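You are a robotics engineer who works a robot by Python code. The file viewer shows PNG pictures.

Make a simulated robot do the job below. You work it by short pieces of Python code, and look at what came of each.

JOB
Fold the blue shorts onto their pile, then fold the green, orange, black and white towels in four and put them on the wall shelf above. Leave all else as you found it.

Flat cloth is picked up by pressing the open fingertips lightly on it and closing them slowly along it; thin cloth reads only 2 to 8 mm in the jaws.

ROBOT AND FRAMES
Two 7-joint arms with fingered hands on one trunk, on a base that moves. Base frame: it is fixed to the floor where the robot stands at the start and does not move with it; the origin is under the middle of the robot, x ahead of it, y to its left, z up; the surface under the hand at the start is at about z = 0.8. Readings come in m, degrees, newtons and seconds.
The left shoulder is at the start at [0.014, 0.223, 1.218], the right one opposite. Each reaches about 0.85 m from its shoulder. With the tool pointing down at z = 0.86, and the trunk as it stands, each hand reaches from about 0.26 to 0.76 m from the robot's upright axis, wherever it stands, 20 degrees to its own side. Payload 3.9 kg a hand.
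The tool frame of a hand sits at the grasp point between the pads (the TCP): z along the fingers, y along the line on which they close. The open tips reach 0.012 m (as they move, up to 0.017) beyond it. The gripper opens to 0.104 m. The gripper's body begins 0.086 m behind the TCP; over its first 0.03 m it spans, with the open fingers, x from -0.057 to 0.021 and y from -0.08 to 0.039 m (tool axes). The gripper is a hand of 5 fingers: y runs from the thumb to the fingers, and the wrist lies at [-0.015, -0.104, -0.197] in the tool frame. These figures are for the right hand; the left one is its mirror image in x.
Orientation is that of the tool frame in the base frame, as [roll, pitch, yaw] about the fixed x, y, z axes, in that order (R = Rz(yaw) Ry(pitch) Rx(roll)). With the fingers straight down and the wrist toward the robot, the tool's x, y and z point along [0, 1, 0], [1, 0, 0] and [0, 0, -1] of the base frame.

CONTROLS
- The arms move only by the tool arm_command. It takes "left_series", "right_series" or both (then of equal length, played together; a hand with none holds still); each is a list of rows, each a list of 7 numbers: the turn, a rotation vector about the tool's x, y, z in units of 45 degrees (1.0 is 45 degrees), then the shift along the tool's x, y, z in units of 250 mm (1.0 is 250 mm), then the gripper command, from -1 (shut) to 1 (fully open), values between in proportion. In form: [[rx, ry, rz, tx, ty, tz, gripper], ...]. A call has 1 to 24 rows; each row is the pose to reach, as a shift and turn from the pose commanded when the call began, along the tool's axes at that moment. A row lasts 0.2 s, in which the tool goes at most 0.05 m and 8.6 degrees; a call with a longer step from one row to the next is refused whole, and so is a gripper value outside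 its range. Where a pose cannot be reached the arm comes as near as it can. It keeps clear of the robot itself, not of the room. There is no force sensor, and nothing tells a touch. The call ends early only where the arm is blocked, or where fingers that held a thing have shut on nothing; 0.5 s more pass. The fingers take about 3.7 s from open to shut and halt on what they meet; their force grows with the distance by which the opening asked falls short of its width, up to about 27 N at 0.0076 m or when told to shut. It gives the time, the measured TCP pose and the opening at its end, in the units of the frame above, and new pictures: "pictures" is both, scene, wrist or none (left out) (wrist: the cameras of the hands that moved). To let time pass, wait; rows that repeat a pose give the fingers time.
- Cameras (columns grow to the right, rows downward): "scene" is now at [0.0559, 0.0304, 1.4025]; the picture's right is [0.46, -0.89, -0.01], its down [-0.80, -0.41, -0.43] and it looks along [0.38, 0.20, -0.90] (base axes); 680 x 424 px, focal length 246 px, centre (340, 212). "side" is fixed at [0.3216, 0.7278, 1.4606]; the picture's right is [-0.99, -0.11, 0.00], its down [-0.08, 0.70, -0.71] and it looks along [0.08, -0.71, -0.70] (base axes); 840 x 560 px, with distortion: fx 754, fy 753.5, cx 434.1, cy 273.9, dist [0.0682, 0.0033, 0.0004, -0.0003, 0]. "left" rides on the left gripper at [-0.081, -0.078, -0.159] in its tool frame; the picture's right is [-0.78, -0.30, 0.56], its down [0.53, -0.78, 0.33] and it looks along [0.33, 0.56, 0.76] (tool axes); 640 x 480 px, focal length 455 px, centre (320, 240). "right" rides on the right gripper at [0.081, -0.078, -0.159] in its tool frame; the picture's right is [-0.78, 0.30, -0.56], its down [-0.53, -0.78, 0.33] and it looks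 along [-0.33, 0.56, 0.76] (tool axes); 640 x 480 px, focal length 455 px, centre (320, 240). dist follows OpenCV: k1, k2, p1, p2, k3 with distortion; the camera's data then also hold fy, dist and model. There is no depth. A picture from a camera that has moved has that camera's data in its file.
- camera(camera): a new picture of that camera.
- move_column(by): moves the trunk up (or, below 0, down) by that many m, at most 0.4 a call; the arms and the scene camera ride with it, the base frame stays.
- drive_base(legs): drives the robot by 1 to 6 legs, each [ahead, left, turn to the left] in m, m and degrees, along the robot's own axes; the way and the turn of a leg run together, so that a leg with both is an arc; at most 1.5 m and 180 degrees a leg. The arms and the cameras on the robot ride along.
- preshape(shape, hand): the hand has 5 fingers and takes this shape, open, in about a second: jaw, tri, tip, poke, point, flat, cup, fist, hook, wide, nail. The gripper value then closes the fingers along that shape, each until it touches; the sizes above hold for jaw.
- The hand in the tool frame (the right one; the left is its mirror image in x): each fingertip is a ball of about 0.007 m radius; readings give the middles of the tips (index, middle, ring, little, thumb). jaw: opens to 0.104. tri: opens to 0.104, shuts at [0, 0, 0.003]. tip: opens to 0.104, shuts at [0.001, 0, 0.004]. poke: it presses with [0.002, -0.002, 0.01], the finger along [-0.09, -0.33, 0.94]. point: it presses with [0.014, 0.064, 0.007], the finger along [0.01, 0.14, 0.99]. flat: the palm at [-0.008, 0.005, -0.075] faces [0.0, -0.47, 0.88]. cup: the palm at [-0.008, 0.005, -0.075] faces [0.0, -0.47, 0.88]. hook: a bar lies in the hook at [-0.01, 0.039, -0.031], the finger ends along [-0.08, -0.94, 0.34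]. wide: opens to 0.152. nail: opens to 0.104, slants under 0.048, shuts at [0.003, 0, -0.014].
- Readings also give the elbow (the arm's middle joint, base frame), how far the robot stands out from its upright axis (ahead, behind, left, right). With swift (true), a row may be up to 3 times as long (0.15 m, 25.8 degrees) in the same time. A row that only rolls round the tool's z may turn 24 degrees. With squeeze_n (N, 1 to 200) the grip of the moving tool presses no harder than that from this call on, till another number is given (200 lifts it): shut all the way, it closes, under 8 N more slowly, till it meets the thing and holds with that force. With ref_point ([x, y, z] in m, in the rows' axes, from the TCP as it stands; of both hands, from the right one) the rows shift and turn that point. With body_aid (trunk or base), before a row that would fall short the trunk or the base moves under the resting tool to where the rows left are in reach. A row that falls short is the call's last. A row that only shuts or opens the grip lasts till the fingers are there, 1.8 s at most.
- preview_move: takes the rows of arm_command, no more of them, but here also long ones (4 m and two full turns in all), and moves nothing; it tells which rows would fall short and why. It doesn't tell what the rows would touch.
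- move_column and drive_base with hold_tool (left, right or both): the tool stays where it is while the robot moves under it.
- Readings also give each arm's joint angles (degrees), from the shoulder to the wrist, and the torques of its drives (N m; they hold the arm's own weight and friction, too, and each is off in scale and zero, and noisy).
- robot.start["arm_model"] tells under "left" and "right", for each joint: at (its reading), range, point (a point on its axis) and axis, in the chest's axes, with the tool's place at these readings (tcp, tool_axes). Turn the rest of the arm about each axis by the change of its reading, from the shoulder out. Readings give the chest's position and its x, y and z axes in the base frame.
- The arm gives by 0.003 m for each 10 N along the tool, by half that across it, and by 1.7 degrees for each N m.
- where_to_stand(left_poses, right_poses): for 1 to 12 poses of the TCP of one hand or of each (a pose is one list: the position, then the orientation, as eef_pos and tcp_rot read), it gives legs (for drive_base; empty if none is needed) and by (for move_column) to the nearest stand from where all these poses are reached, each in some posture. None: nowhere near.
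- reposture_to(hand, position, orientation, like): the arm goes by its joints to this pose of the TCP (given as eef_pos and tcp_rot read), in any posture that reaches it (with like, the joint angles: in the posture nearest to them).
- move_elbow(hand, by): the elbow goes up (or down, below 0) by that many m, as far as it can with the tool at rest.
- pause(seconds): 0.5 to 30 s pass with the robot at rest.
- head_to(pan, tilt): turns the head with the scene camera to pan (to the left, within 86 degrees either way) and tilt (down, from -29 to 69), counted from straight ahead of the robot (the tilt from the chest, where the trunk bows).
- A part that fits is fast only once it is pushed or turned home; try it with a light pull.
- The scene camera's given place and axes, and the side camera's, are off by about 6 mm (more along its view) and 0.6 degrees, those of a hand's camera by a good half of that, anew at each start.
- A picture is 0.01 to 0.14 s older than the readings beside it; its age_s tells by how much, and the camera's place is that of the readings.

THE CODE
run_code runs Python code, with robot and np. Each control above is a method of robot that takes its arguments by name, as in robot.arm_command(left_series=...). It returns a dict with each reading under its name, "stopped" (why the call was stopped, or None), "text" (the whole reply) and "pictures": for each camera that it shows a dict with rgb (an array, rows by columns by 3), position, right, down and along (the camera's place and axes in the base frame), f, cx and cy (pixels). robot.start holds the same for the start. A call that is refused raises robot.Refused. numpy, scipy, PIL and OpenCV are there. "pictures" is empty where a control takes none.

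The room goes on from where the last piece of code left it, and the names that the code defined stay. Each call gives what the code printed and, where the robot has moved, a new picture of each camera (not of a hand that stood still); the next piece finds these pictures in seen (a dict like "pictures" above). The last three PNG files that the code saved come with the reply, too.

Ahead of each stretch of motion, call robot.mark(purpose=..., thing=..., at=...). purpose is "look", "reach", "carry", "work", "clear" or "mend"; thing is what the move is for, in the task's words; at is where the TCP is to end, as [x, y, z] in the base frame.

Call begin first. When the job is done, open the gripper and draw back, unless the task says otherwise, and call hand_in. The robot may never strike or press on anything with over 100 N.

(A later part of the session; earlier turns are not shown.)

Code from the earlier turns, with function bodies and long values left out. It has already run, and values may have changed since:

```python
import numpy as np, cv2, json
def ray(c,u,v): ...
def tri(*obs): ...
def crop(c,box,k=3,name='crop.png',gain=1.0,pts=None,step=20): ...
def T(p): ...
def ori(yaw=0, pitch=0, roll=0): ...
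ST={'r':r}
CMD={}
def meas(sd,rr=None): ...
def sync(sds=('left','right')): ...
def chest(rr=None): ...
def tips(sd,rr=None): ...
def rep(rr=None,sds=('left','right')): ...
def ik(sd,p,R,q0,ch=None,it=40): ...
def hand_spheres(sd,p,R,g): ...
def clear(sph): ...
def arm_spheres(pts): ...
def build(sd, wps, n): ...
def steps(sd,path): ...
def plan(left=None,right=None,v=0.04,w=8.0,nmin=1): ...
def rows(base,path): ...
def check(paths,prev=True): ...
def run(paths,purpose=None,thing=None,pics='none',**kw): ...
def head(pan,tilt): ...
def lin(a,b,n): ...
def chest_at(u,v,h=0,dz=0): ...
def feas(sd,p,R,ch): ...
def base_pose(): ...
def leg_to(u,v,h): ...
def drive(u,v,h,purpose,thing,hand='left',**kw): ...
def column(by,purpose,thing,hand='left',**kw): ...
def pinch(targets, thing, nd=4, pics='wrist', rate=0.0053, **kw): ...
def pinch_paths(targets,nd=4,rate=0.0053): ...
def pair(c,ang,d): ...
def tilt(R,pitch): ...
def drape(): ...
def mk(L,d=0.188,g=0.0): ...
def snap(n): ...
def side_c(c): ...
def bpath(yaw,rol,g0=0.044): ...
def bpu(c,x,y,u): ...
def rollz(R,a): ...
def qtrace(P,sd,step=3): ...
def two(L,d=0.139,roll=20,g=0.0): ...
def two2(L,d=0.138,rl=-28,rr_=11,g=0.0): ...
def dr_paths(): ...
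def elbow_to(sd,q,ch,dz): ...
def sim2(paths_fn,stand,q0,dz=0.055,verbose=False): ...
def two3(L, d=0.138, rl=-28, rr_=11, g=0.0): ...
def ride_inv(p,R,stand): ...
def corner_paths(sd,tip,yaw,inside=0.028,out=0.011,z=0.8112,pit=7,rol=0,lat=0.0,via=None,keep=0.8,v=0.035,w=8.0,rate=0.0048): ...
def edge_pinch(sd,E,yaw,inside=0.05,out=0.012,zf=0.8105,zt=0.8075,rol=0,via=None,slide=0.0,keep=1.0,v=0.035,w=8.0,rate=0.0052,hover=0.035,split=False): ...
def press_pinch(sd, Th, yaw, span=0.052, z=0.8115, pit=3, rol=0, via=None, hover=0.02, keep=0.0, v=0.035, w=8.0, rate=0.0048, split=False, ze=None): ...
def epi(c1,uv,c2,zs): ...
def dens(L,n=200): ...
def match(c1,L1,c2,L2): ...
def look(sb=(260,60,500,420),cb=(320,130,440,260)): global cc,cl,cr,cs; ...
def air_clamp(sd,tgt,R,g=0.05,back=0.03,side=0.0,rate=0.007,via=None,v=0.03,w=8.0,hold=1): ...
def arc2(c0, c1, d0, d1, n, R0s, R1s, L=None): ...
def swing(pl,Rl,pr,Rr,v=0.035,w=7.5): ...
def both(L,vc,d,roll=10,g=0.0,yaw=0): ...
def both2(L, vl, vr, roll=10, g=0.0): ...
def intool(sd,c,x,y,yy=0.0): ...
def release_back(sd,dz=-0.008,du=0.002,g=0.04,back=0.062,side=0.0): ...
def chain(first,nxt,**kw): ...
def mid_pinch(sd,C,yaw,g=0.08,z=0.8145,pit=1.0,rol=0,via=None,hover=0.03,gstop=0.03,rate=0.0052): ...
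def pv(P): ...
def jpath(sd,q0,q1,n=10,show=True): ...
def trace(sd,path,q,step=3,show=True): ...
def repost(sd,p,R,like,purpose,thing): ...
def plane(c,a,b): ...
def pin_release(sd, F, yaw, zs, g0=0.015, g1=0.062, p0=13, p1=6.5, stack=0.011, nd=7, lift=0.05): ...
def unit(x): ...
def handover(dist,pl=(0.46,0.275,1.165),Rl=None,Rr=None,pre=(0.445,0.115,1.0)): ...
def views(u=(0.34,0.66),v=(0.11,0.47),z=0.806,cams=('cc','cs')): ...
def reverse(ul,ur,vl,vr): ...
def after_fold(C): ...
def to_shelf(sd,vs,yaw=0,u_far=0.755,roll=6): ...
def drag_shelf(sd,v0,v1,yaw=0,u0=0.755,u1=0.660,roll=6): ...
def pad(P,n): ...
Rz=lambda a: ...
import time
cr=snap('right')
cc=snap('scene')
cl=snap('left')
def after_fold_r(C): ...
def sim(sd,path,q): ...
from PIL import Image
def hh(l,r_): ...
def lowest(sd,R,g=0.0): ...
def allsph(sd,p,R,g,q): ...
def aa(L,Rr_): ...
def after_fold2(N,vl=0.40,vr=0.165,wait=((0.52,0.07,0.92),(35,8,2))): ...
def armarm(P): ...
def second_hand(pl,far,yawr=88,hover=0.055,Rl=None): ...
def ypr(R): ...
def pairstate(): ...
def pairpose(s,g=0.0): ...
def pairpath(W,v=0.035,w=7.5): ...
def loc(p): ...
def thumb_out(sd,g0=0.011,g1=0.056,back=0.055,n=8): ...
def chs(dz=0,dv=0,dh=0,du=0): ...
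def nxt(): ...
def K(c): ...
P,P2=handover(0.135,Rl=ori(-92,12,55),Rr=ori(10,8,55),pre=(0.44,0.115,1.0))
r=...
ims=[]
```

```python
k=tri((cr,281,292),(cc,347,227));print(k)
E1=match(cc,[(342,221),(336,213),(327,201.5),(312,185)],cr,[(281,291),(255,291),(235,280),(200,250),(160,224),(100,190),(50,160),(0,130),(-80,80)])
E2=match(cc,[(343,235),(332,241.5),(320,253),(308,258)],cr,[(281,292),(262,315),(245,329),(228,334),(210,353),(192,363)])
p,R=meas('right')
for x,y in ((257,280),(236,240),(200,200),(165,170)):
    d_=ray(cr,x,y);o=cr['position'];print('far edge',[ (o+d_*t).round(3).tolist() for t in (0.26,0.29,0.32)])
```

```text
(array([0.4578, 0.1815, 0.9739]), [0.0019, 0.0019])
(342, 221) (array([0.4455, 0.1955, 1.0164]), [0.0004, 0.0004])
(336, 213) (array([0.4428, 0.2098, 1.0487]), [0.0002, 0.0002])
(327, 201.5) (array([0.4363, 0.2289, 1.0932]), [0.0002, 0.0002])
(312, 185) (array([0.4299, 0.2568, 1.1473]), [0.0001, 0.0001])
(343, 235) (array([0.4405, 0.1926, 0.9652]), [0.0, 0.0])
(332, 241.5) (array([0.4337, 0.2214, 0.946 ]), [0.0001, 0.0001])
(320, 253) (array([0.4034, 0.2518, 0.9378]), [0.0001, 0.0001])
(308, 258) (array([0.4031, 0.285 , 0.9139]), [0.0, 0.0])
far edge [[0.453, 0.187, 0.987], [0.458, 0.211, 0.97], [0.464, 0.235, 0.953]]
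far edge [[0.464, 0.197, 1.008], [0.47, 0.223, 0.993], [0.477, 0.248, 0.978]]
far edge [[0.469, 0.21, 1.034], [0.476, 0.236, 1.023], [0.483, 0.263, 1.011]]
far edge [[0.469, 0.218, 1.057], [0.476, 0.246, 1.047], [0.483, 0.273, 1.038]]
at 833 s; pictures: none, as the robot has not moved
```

```python
tgt=np.array([0.444,0.199,0.988]);Rr=ori(21,0,64)
P=plan(right=[(tgt-Rr[:,2]*0.035+Rr[:,1]*-0.001,Rr,0.038),(tgt+Rr[:,1]*-0.003,Rr,0.032)],v=0.02,nmin=5)
check(P,prev=False);armarm(P)
r=run(P,'reach','white towel');rep()
look(sb=None,cb=(290,170,390,270))
crop(cr,(150,150,430,430),3.2,'b.png',gain=1.4)
```

```text
right 6 rows ikerr 0.0003 q [ 28.  26. -35.  91.  88. -50.  19.] elbow [ 0.148 -0.159  1.02 ] {'pile': (0.07, 'elbow')}
arm-arm (0.153, 'f', 'cam')
t 834.6 stopped None base [-0.0154  0.1982] 0.2 chest [-0.0461  0.2002  1.2745]
  left p [0.4617 0.2755 1.1661] err [0.0017 0.0005 0.0011] rot err 0.3 gap 0.0062 elbow [0.1892 0.6846 1.299 ]
    q [98.0, 56.3, -100.9, 126.6, 34.0, -24.5, 4.2] tq [17.53, -2.25, 7.59, -0.66, -0.54, 0.95, 0.06]
  right p [0.4415 0.199  0.9895] err [0.0003 0.0011 0.0015] rot err 0.2 gap 0.0305 elbow [ 0.1475 -0.1583  1.019 ]
    q [28.0, 26.3, -34.0, 91.9, 87.5, -49.9, 19.6] tq [11.67, 1.36, 4.58, 5.86, 0.53, 0.71, -0.07]
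at 835 s; pictures: scene, right, side, c.png, b.png
```

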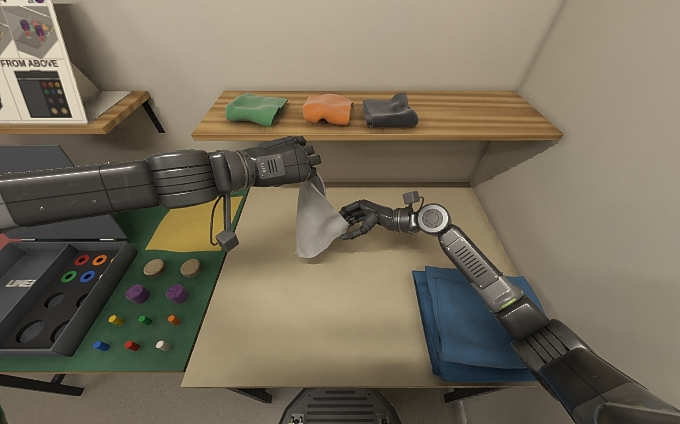

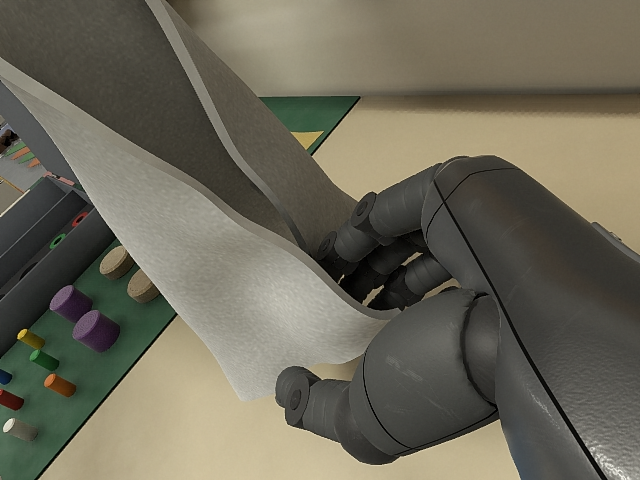

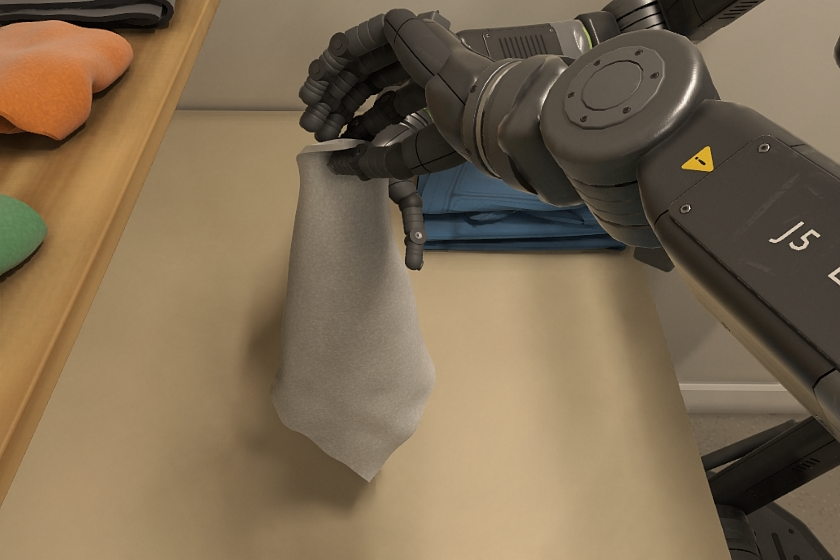

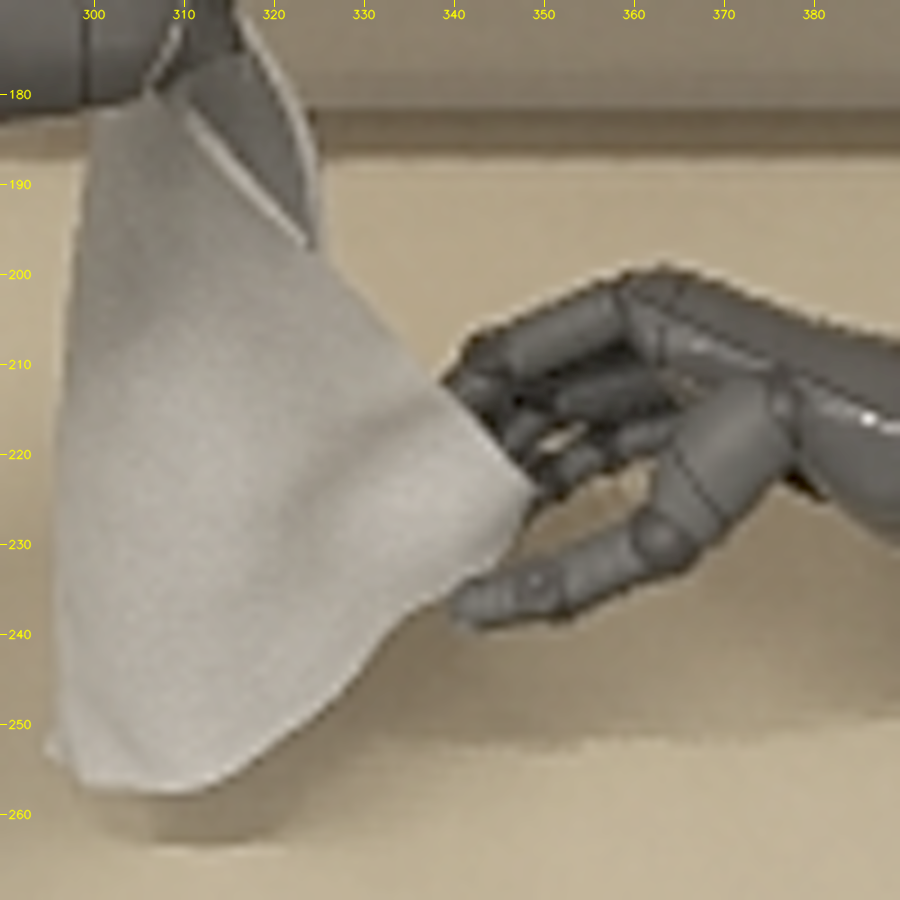

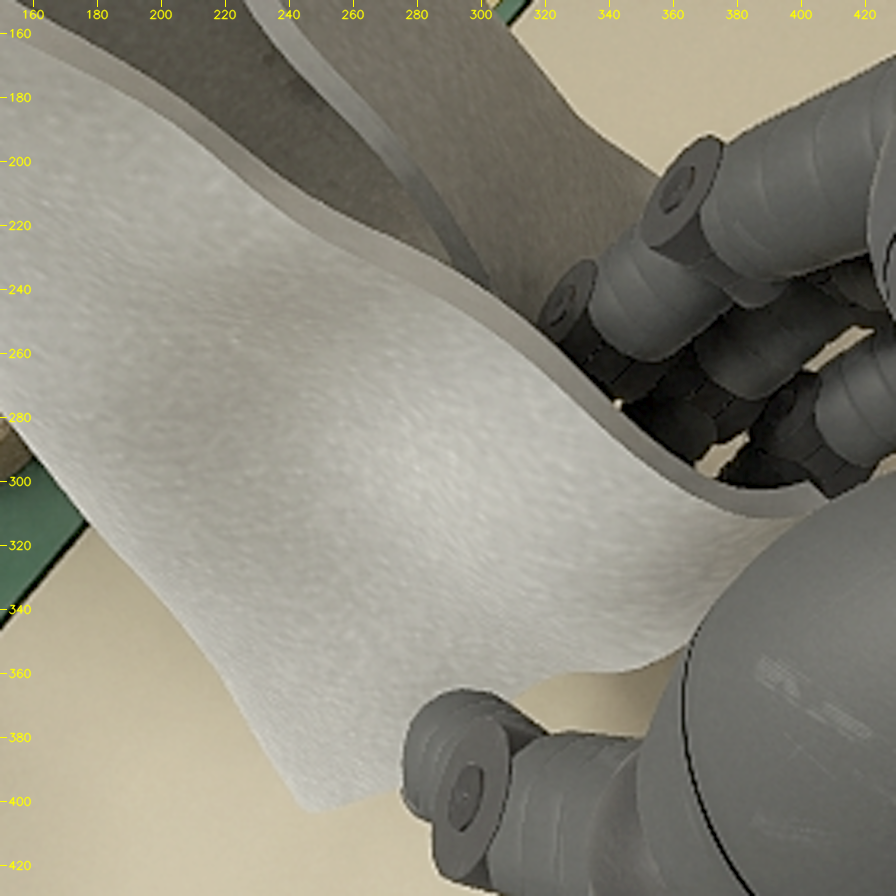

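```python
b=(tgt+np.array([0.001,0,0]),Rr,0.0)
P={'right':lin(CMD['right'],b,5)+[b]}
r=run(P,'reach','white towel',squeeze_n=12);rep()
look(sb=None,cb=(290,170,390,270))
crop(cr,(150,150,430,430),3.2,'b.png',gain=1.4)
print(np.linalg.norm(meas('left')[0]-meas('right')[0]))
```

```text
t 838.2 stopped None base [-0.0154  0.1982] 0.2 chest [-0.046   0.2002  1.2745]
  left p [0.4616 0.2753 1.1661] err [0.0016 0.0003 0.0011] rot err 0.3 gap 0.0062 elbow [0.1892 0.6846 1.299 ]
    q [98.0, 56.3, -100.9, 126.6, 34.0, -24.5, 4.2] tq [16.89, -0.95, 8.09, -0.1, -0.62, 0.78, 0.07]
  right p [0.445  0.1999 0.9891] err [-0.      0.0009  0.0011] rot err 0.1 gap 0.0069 elbow [ 0.1498 -0.1565  1.02  ]
    q [28.5, 25.9, -34.1, 91.1, 87.6, -50.0, 19.2] tq [11.4, 1.74, 4.52, 5.98, 0.54, 0.65, -0.01]
0.1931369980091851
at 838 s; pictures: scene, right, side, c.png, b.png
```

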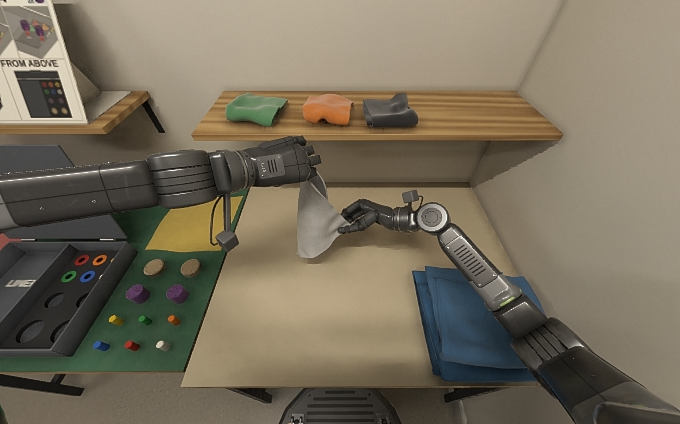

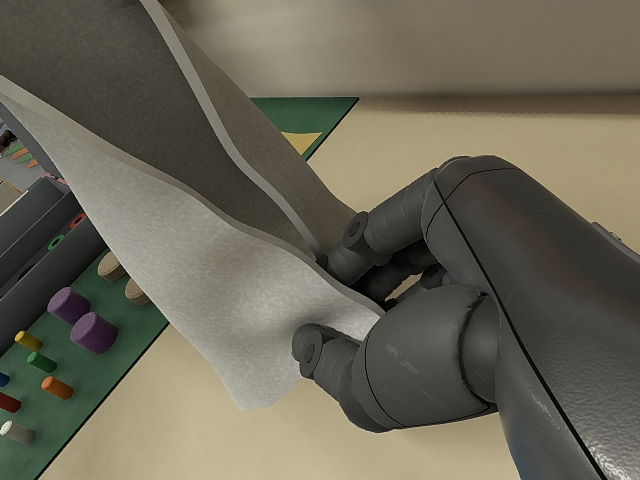

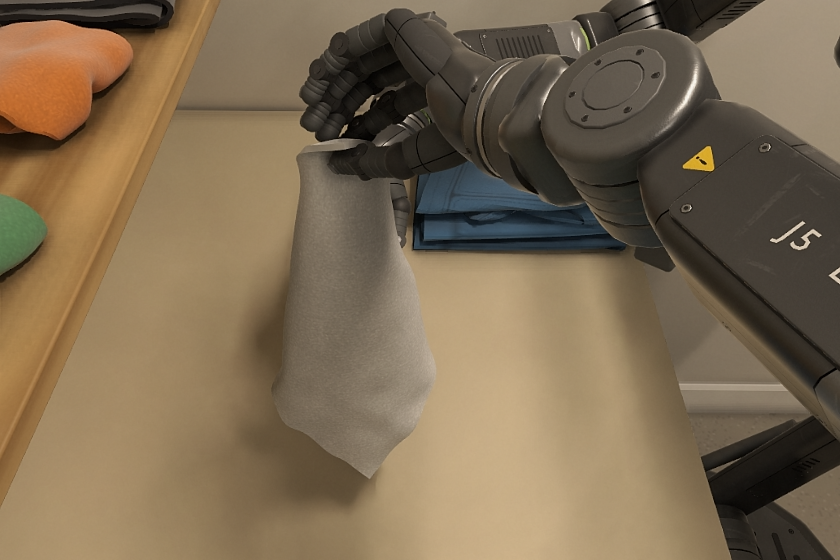

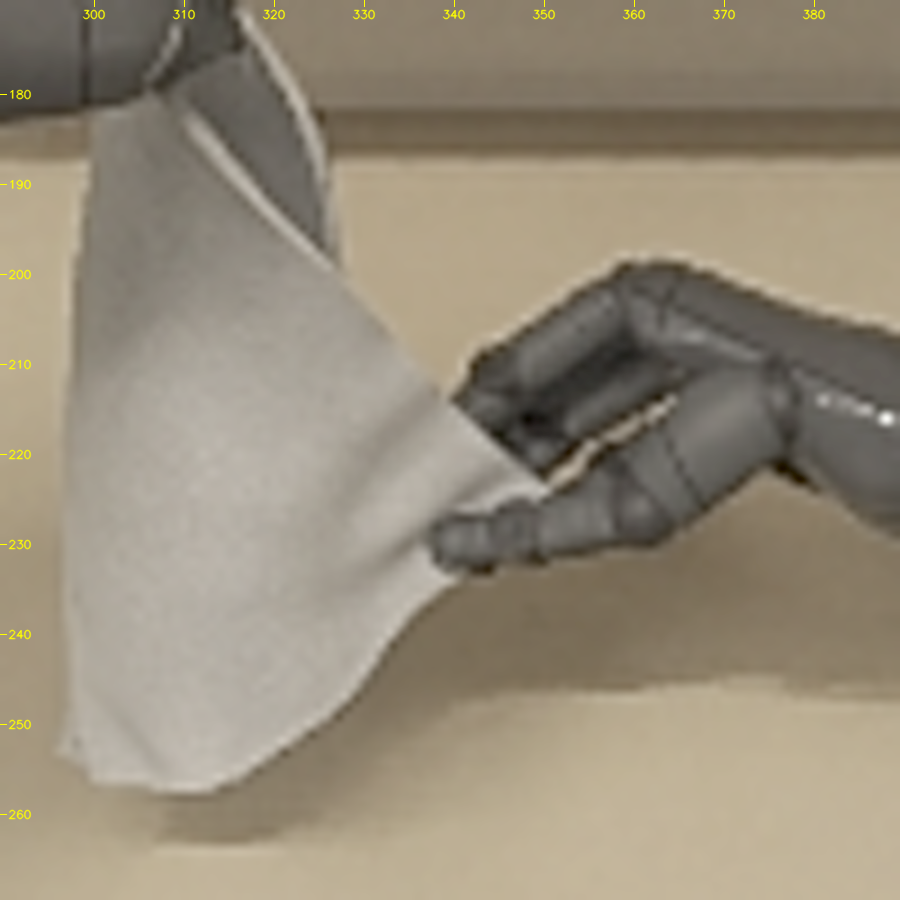

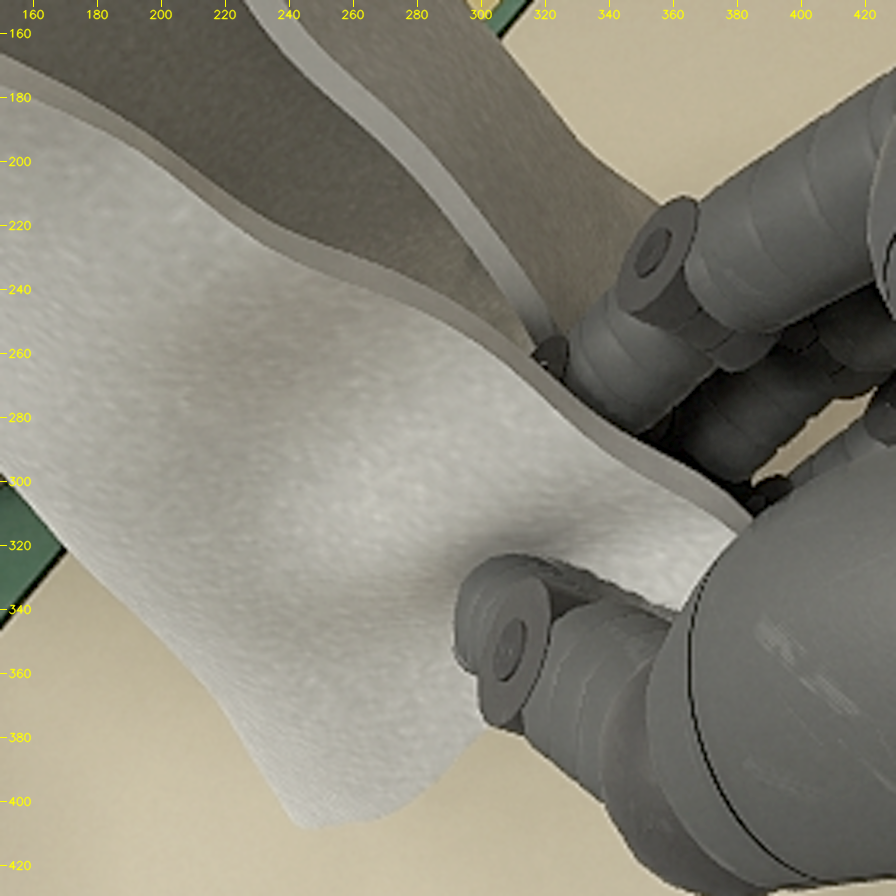

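```python
VC=0.275;d=0.198
P=swing((0.40,VC+d/2,1.06),ori(0,16,-10),(0.40,VC-d/2,1.06),ori(0,16,10))
check(P);armarm(P)
for sd in P:qtrace(P,sd,3);print(sim(sd,P[sd],ST['r'][sd+'_joint angles']))
```

```text
left 16 rows ikerr 0.0003 q [ 68.  64. -80. 139.  25. -70.  86.] elbow [0.144 0.708 1.218] {}
right 16 rows ikerr 0.0000 q [  42.   21.  -55.  130.    6. -100.   65.] elbow [ 0.209 -0.124  1.049] {'pile': (0.072, 'elbow')}
hand-hand (np.float64(0.029681264510106053), 'cam', 'cam')
preview: every row is in reach
left fingertips at the last pose, as now bent (base frame): [[0.366, 0.412, 1.061], [0.362, 0.429, 1.059], [0.357, 0.445, 1.057], [0.354, 0.463, 1.068], [0.349, 0.414, 1.059]]
right fingertips at the last pose, as now bent (base frame): [[0.385, 0.23, 1.062], [0.386, 0.213, 1.06], [0.386, 0.196, 1.058], [0.387, 0.18, 1.068], [0.372, 0.223, 1.059]]
arm-arm (0.03, 'cam', 'cam')
    [96, 57, -99, 128, 32, -27, 8]
    [88, 60, -92, 132, 26, -36, 23]
    [80, 63, -87, 136, 22, -46, 42]
    [75, 64, -83, 138, 21, -57, 60]
    [71, 64, -82, 139, 23, -65, 75]
    [68, 64, -80, 139, 25, -70, 86]
(array([ 68.,  64., -80., 139.,  25., -70.,  86.]), array([0.144, 0.708, 1.218]), 'vmin', np.float64(0.687), 'margin', 5)
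    [29, 27, -35, 93, 84, -49, 22]
    [29, 31, -37, 104, 68, -49, 37]
    [29, 33, -39, 115, 46, -57, 53]
    [32, 30, -42, 124, 28, -72, 62]
    [37, 25, -49, 129, 15, -88, 65]
    [42, 21, -55, 130, 6, -100, 65]
(array([  42.,   21.,  -55.,  130.,    6., -100.,   65.]), array([ 0.209, -0.124,  1.049]), 'vmin', np.float64(-0.19), 'margin', 14)
at 839 s; pictures: scene, side
```

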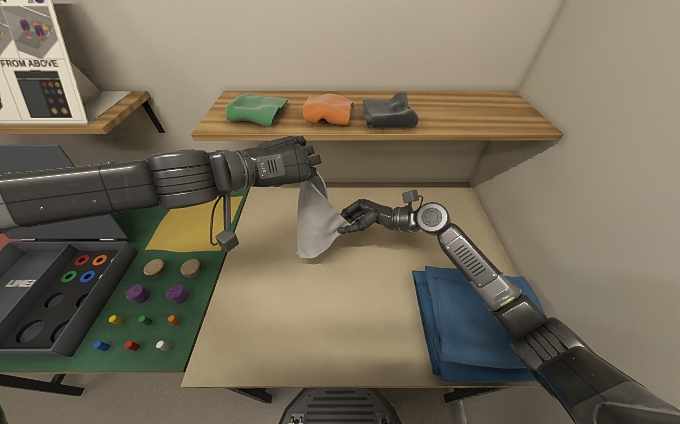

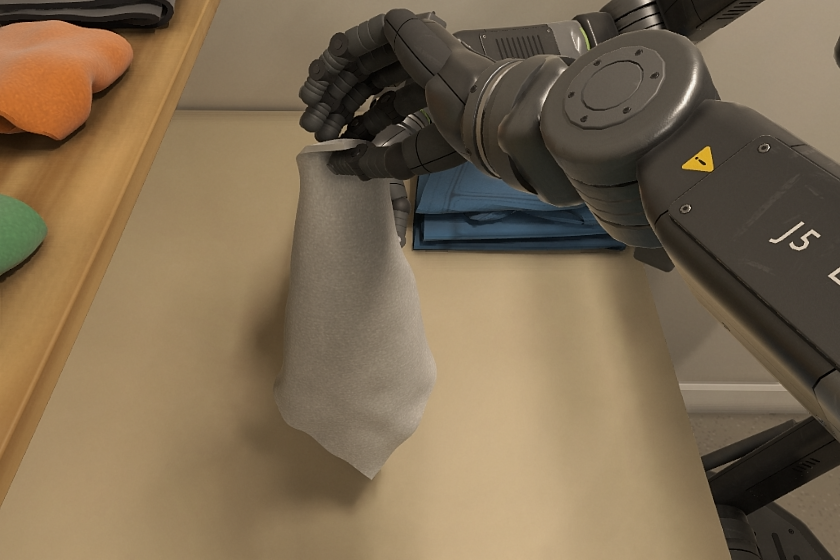

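```python
r=run(P,'work','white towel',main='left');rep();time.sleep(1.0)
look(sb=None,cb=(220,150,420,310))
crop(cl,(200,130,640,480),2,'a.png',gain=1.4)
crop(cr,(0,130,440,480),2,'b.png',gain=1.4)
```

```text
t 842.9 stopped None base [-0.0154  0.1982] 0.2 chest [-0.0466  0.201   1.2742]
  left p [0.4011 0.3735 1.0616] err [ 0.0011 -0.0005  0.0016] rot err 0.4 gap 0.0059 elbow [0.1474 0.7066 1.219 ]
    q [69.1, 63.5, -80.5, 138.6, 26.4, -70.2, 85.7] tq [14.58, 2.91, 6.5, 1.53, -1.03, 0.4, 0.04]
  right p [0.3996 0.1774 1.0616] err [-0.0004  0.0014  0.0016] rot err 0.3 gap 0.0064 elbow [ 0.2084 -0.1201  1.047 ]
    q [41.3, 20.0, -54.6, 130.8, 5.5, -100.8, 64.8] tq [10.44, -0.51, 4.58, 3.61, -0.82, 0.61, -0.05]
at 844 s; pictures: scene, right, left, side, c.png, a.png, b.png
```

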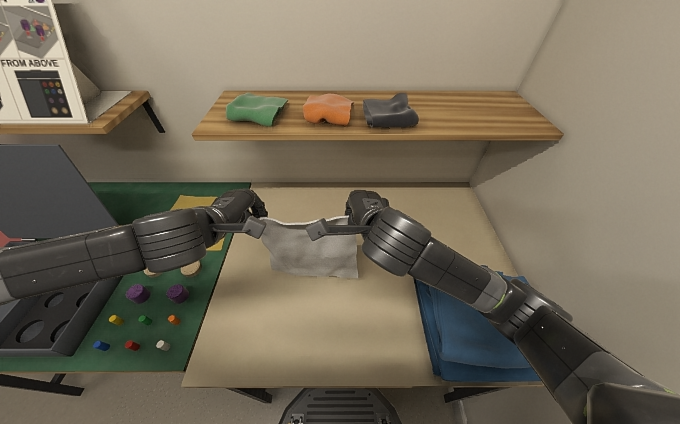

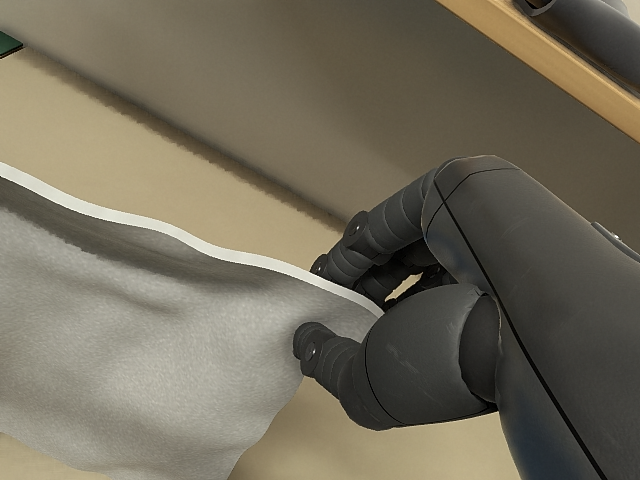

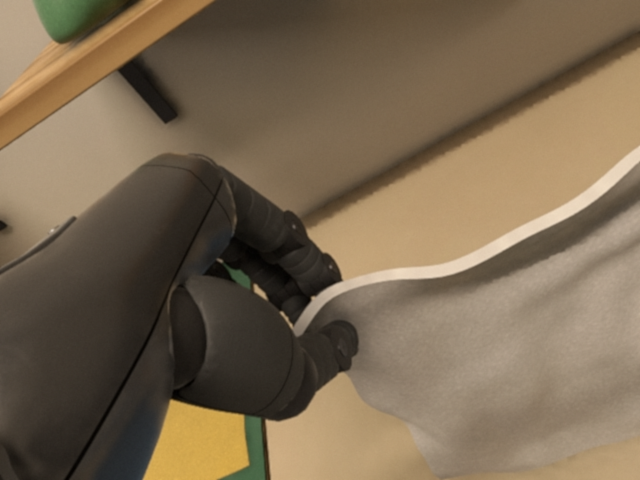

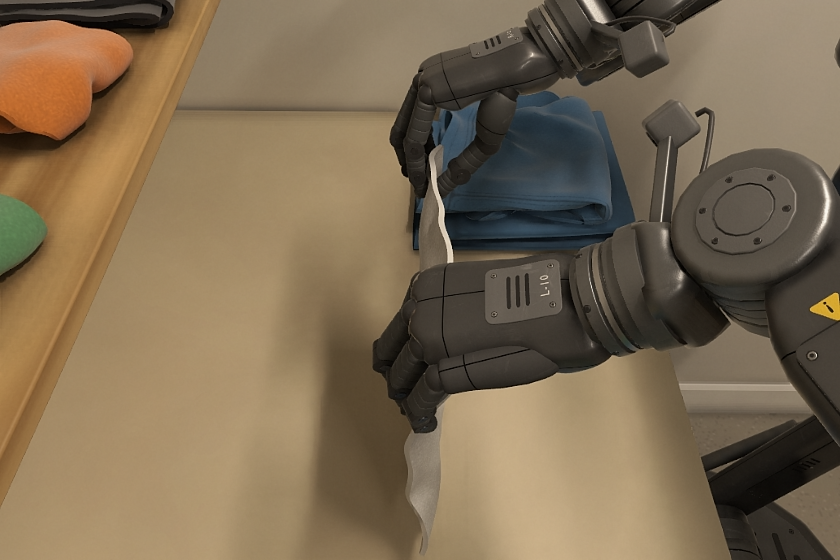

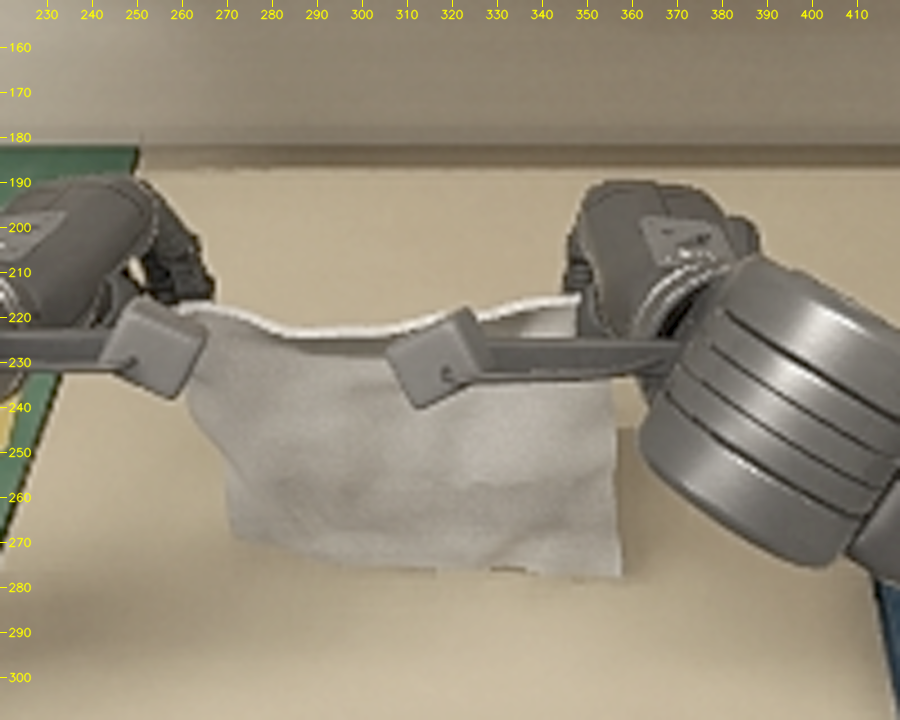

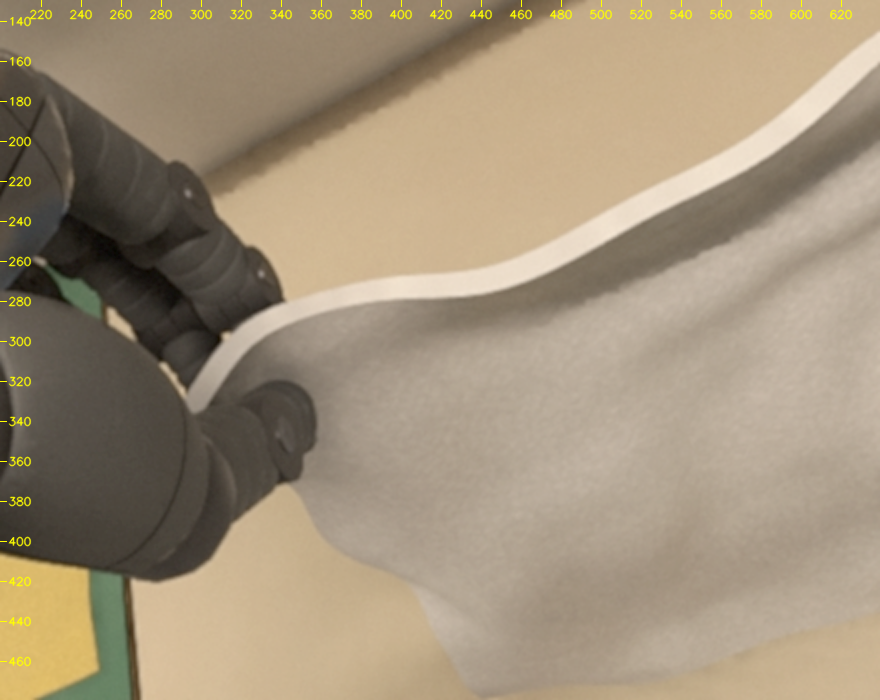

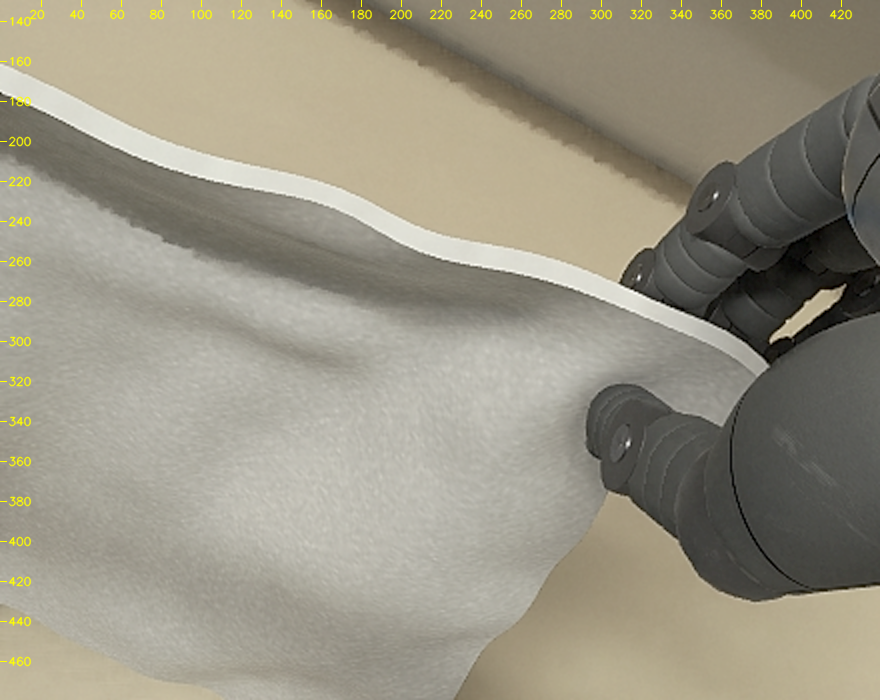

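```python
print(intool('left',cl,335,286),intool('left',cl,300,325),intool('left',cl,345,372))
print(intool('right',cr,320,280),intool('right',cr,378,309),intool('right',cr,302,377))
print(tri((cc,271.5,269),(cl,441,478)))
d=0.200
P=plan(**both([(0.407,1.018,16),(0.447,0.997,16),(0.51,0.956,14),(0.58,0.903,14)],VC,d),v=0.022);check(P)
for sd in P:qtrace(P,sd,4)
P1=chain(P,lambda:reverse(0.45,0.45,VC+d/2,VC-d/2));check(P1,prev=False)
```

```text
[-0.0203  0.     -0.0238] [ 0.0054  0.     -0.0124] [0.0299 0.     0.0608]
[ 0.0194  0.     -0.0313] [-0.004   0.     -0.0364] [-0.0366  0.      0.0648]
(array([0.3974, 0.3896, 0.866 ]), [0.0017, 0.0017])
left 15 rows ikerr 0.0002 q [ 62.  41. -87.  86.  21. -39.  79.] elbow [0.223 0.624 1.154] {}
right 15 rows ikerr 0.0003 q [ 43.  15. -56.  80.   7. -56.  60.] elbow [ 0.221 -0.091  1.05 ] {}
hand-hand (np.float64(0.030353821342663567), 'cam', 'cam')
preview: every row is in reach
left fingertips at the last pose, as now bent (base frame): [[0.543, 0.435, 0.903], [0.54, 0.452, 0.902], [0.535, 0.467, 0.899], [0.532, 0.485, 0.91], [0.528, 0.438, 0.902]]
right fingertips at the last pose, as now bent (base frame): [[0.565, 0.249, 0.905], [0.566, 0.233, 0.902], [0.565, 0.216, 0.902], [0.566, 0.199, 0.911], [0.551, 0.241, 0.903]]
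    [67, 64, -82, 138, 23, -69, 86]
    [63, 61, -84, 130, 17, -63, 87]
    [63, 53, -85, 111, 20, -53, 83]
    [62, 44, -86, 93, 21, -43, 80]
    [62, 41, -87, 86, 21, -39, 79]
    [40, 21, -55, 130, 5, -98, 65]
    [37, 23, -57, 122, 2, -88, 66]
    [40, 21, -56, 105, 6, -74, 63]
    [42, 17, -56, 87, 7, -61, 61]
    [43, 15, -56, 80, 7, -56, 60]
left 26 rows ikerr 0.0002 q [ 29.  47. -79. 101. -48. -49. 117.] elbow [0.109 0.651 1.069] {'table': (0.046, 'th')}
right 26 rows ikerr 0.0003 q [ 15.  20. -60.  94. -50. -49.  92.] elbow [ 0.084 -0.121  0.976] {'table': (0.046, 'th'), 'pile': (0.023, 'fore')}
hand-hand (np.float64(0.030353821342663567), 'cam', 'cam')
at 844 s; pictures: scene, side
```

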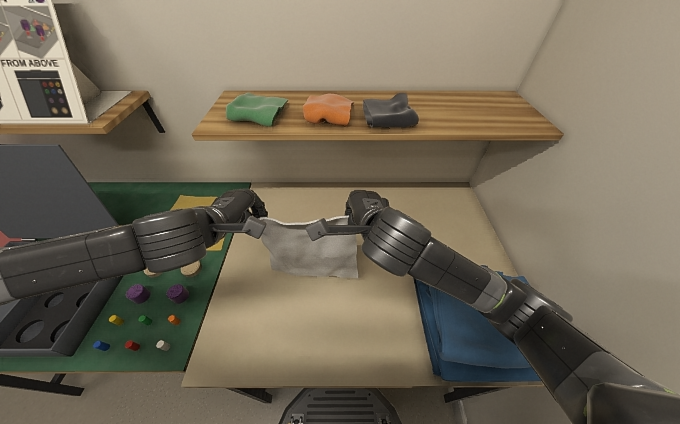

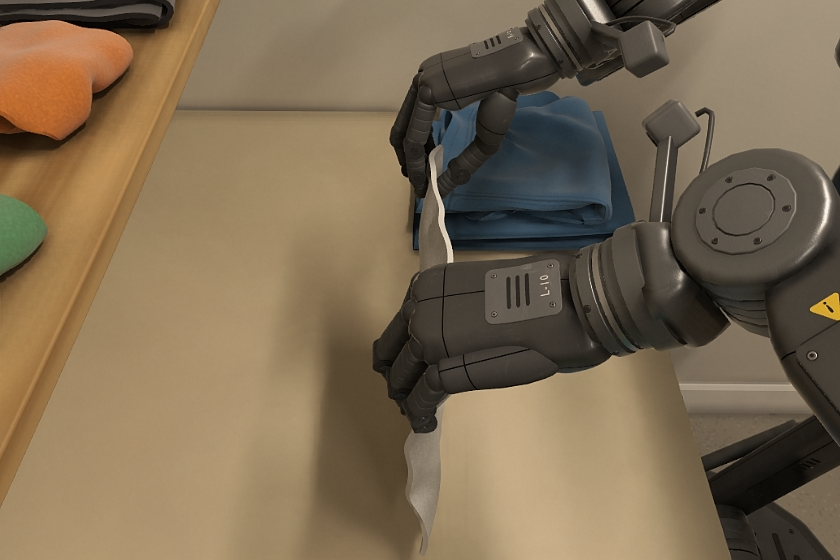

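```python
P=plan(**both([(0.403,1.012,16),(0.441,0.992,16),(0.503,0.952,14),(0.57,0.90,14)],VC,d),v=0.022)
r=run(P,'work','white towel',main='left');rep()
look(sb=None,cb=None)
views(u=(0.34,0.66),v=(0.10,0.46),cams=('cc','cs'))
```

```text
t 847.1 stopped None base [-0.0154  0.1982] 0.2 chest [-0.0449  0.2007  1.2743]
  left p [0.5705 0.3738 0.9008] err [ 0.0005 -0.0012  0.0008] rot err 0.3 gap 0.0059 elbow [0.2189 0.6288 1.156 ]
    q [62.1, 42.3, -87.6, 89.0, 19.5, -40.4, 81.1] tq [20.42, 3.86, 7.84, 2.8, -0.93, 0.43, 0.09]
  right p [0.5704 0.1757 0.9017] err [0.0004 0.0007 0.0017] rot err 0.2 gap 0.0064 elbow [ 0.2152 -0.0968  1.045 ]
    q [42.0, 15.7, -56.2, 82.7, 5.6, -57.6, 61.2] tq [13.92, -0.85, 4.87, 5.16, -0.78, 0.68, 0.05]
at 847 s; pictures: scene, right, left, side, a.png, b.png
```

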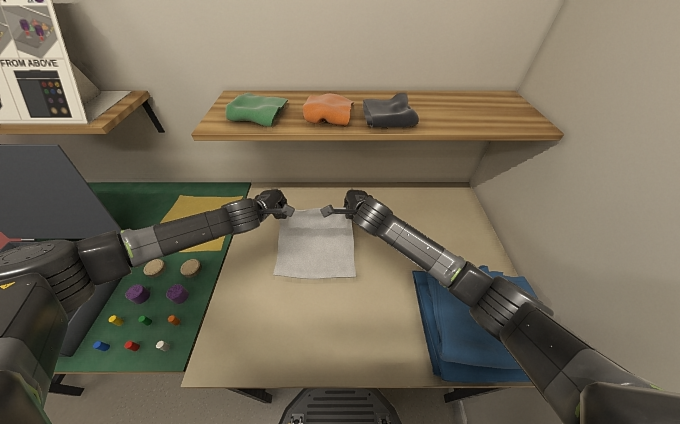

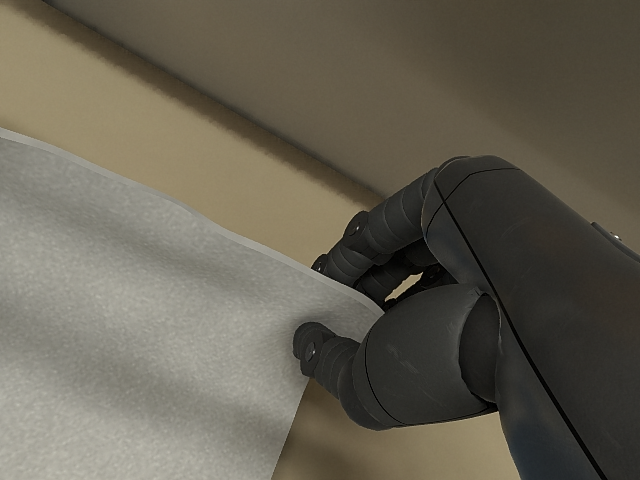

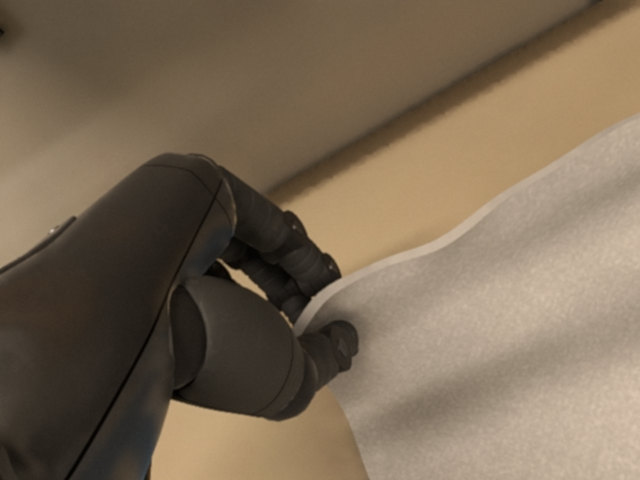

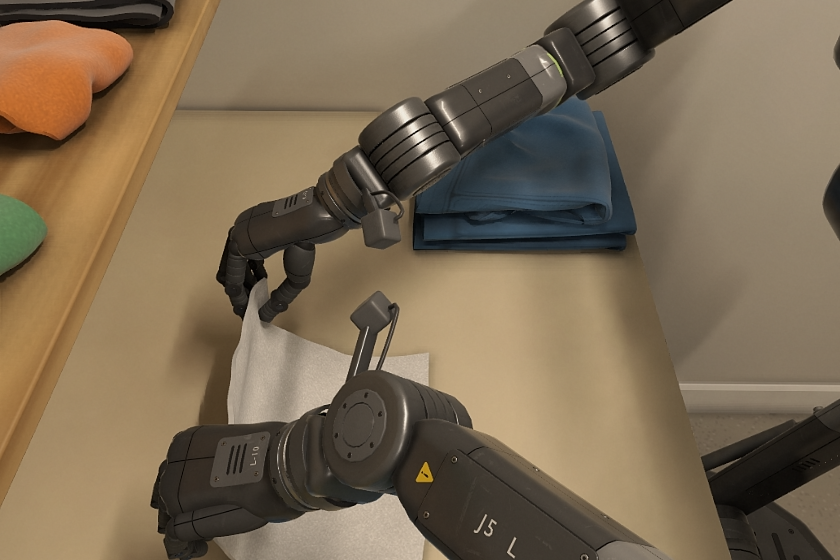

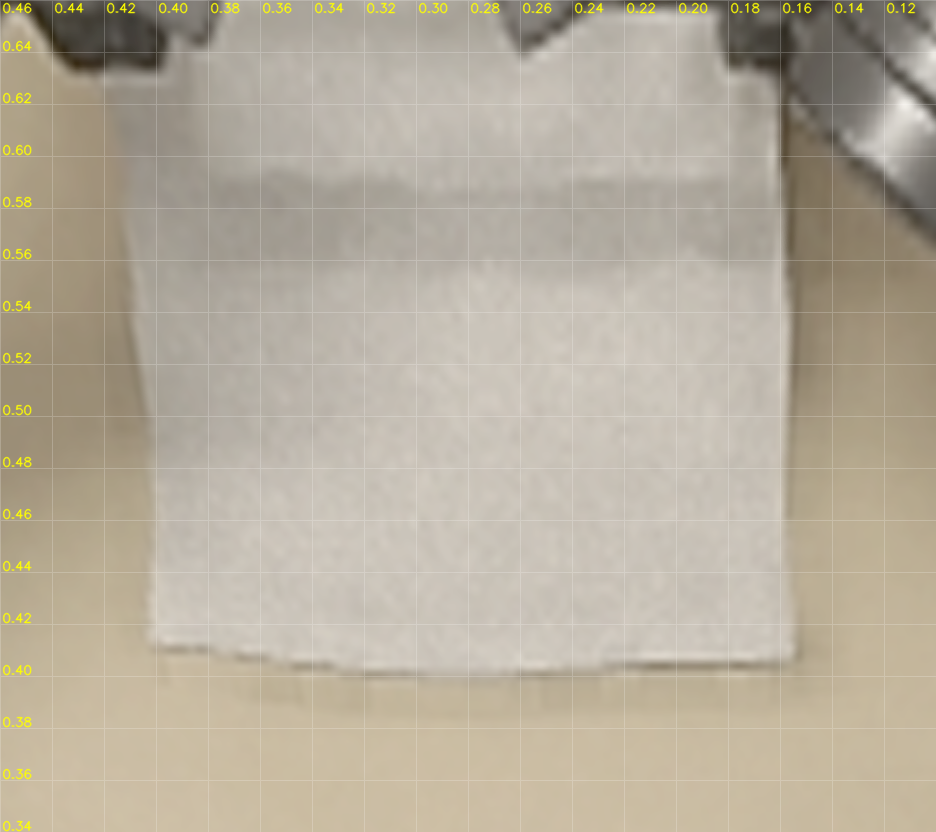

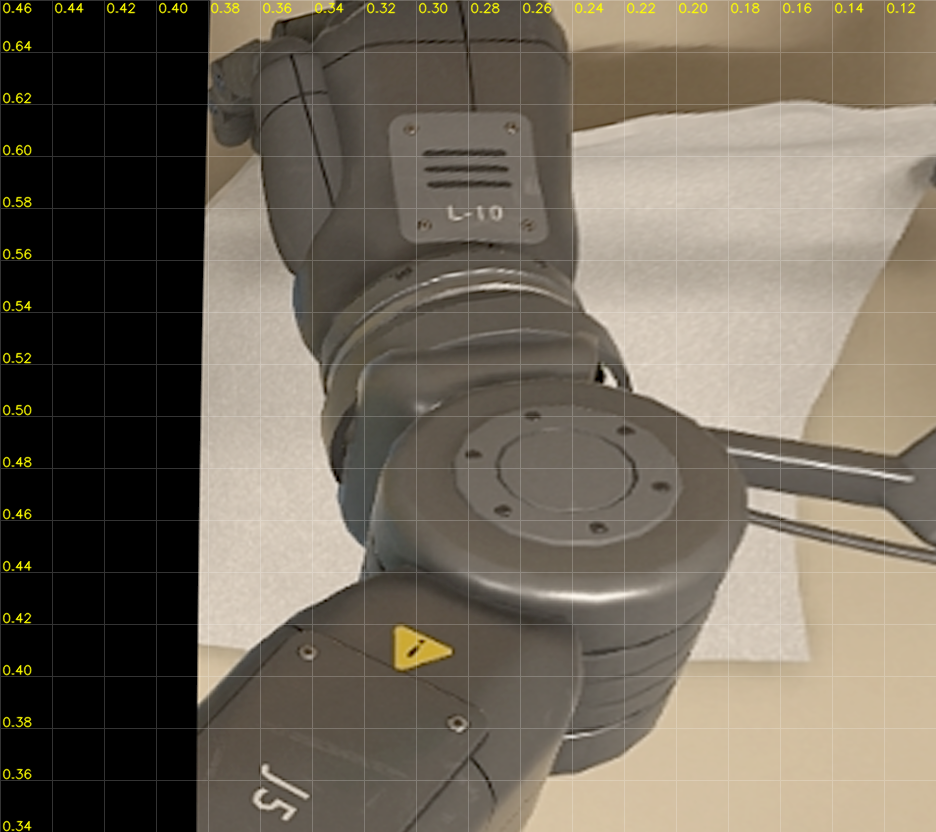

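```python
P=reverse(0.438,0.445,0.376,0.176);check(P,prev=False)
r=run(P,'work','white towel',main='left');rep()
look(sb=None,cb=None)
views(u=(0.34,0.62),v=(0.11,0.46),cams=('cc','cs'))
```

```text
left 11 rows ikerr 0.0000 q [ 29.  49. -81. 103. -49. -51. 119.] elbow [0.109 0.656 1.073] {'table': (0.046, 'th')}
right 11 rows ikerr 0.0002 q [ 15.  21. -61.  95. -50. -50.  92.] elbow [ 0.083 -0.123  0.975] {'table': (0.046, 'th'), 'pile': (0.023, 'fore')}
hand-hand (np.float64(0.03167836669436978), 'cam', 'cam')
t 850.6 stopped None base [-0.0154  0.1982] 0.2 chest [-0.0472  0.2007  1.2739]
  left p [0.438  0.3751 0.8354] err [-0.     -0.0009  0.0014] rot err 0.3 gap 0.006 elbow [0.1102 0.6556 1.075 ]
    q [30.0, 48.5, -82.2, 102.9, -48.3, -52.1, 118.5] tq [13.47, 6.1, 5.57, 4.87, -1.09, -0.37, 0.01]
  right p [0.4453 0.1762 0.8359] err [0.0003 0.0002 0.0019] rot err 0.3 gap 0.0064 elbow [ 0.086  -0.1249  0.977 ]
    q [15.6, 21.1, -61.7, 95.3, -49.4, -50.7, 92.0] tq [7.38, 0.1, 3.5, 6.12, -0.91, 0.19, -0.01]
at 851 s; pictures: scene, right, left, side, a.png, b.png
```

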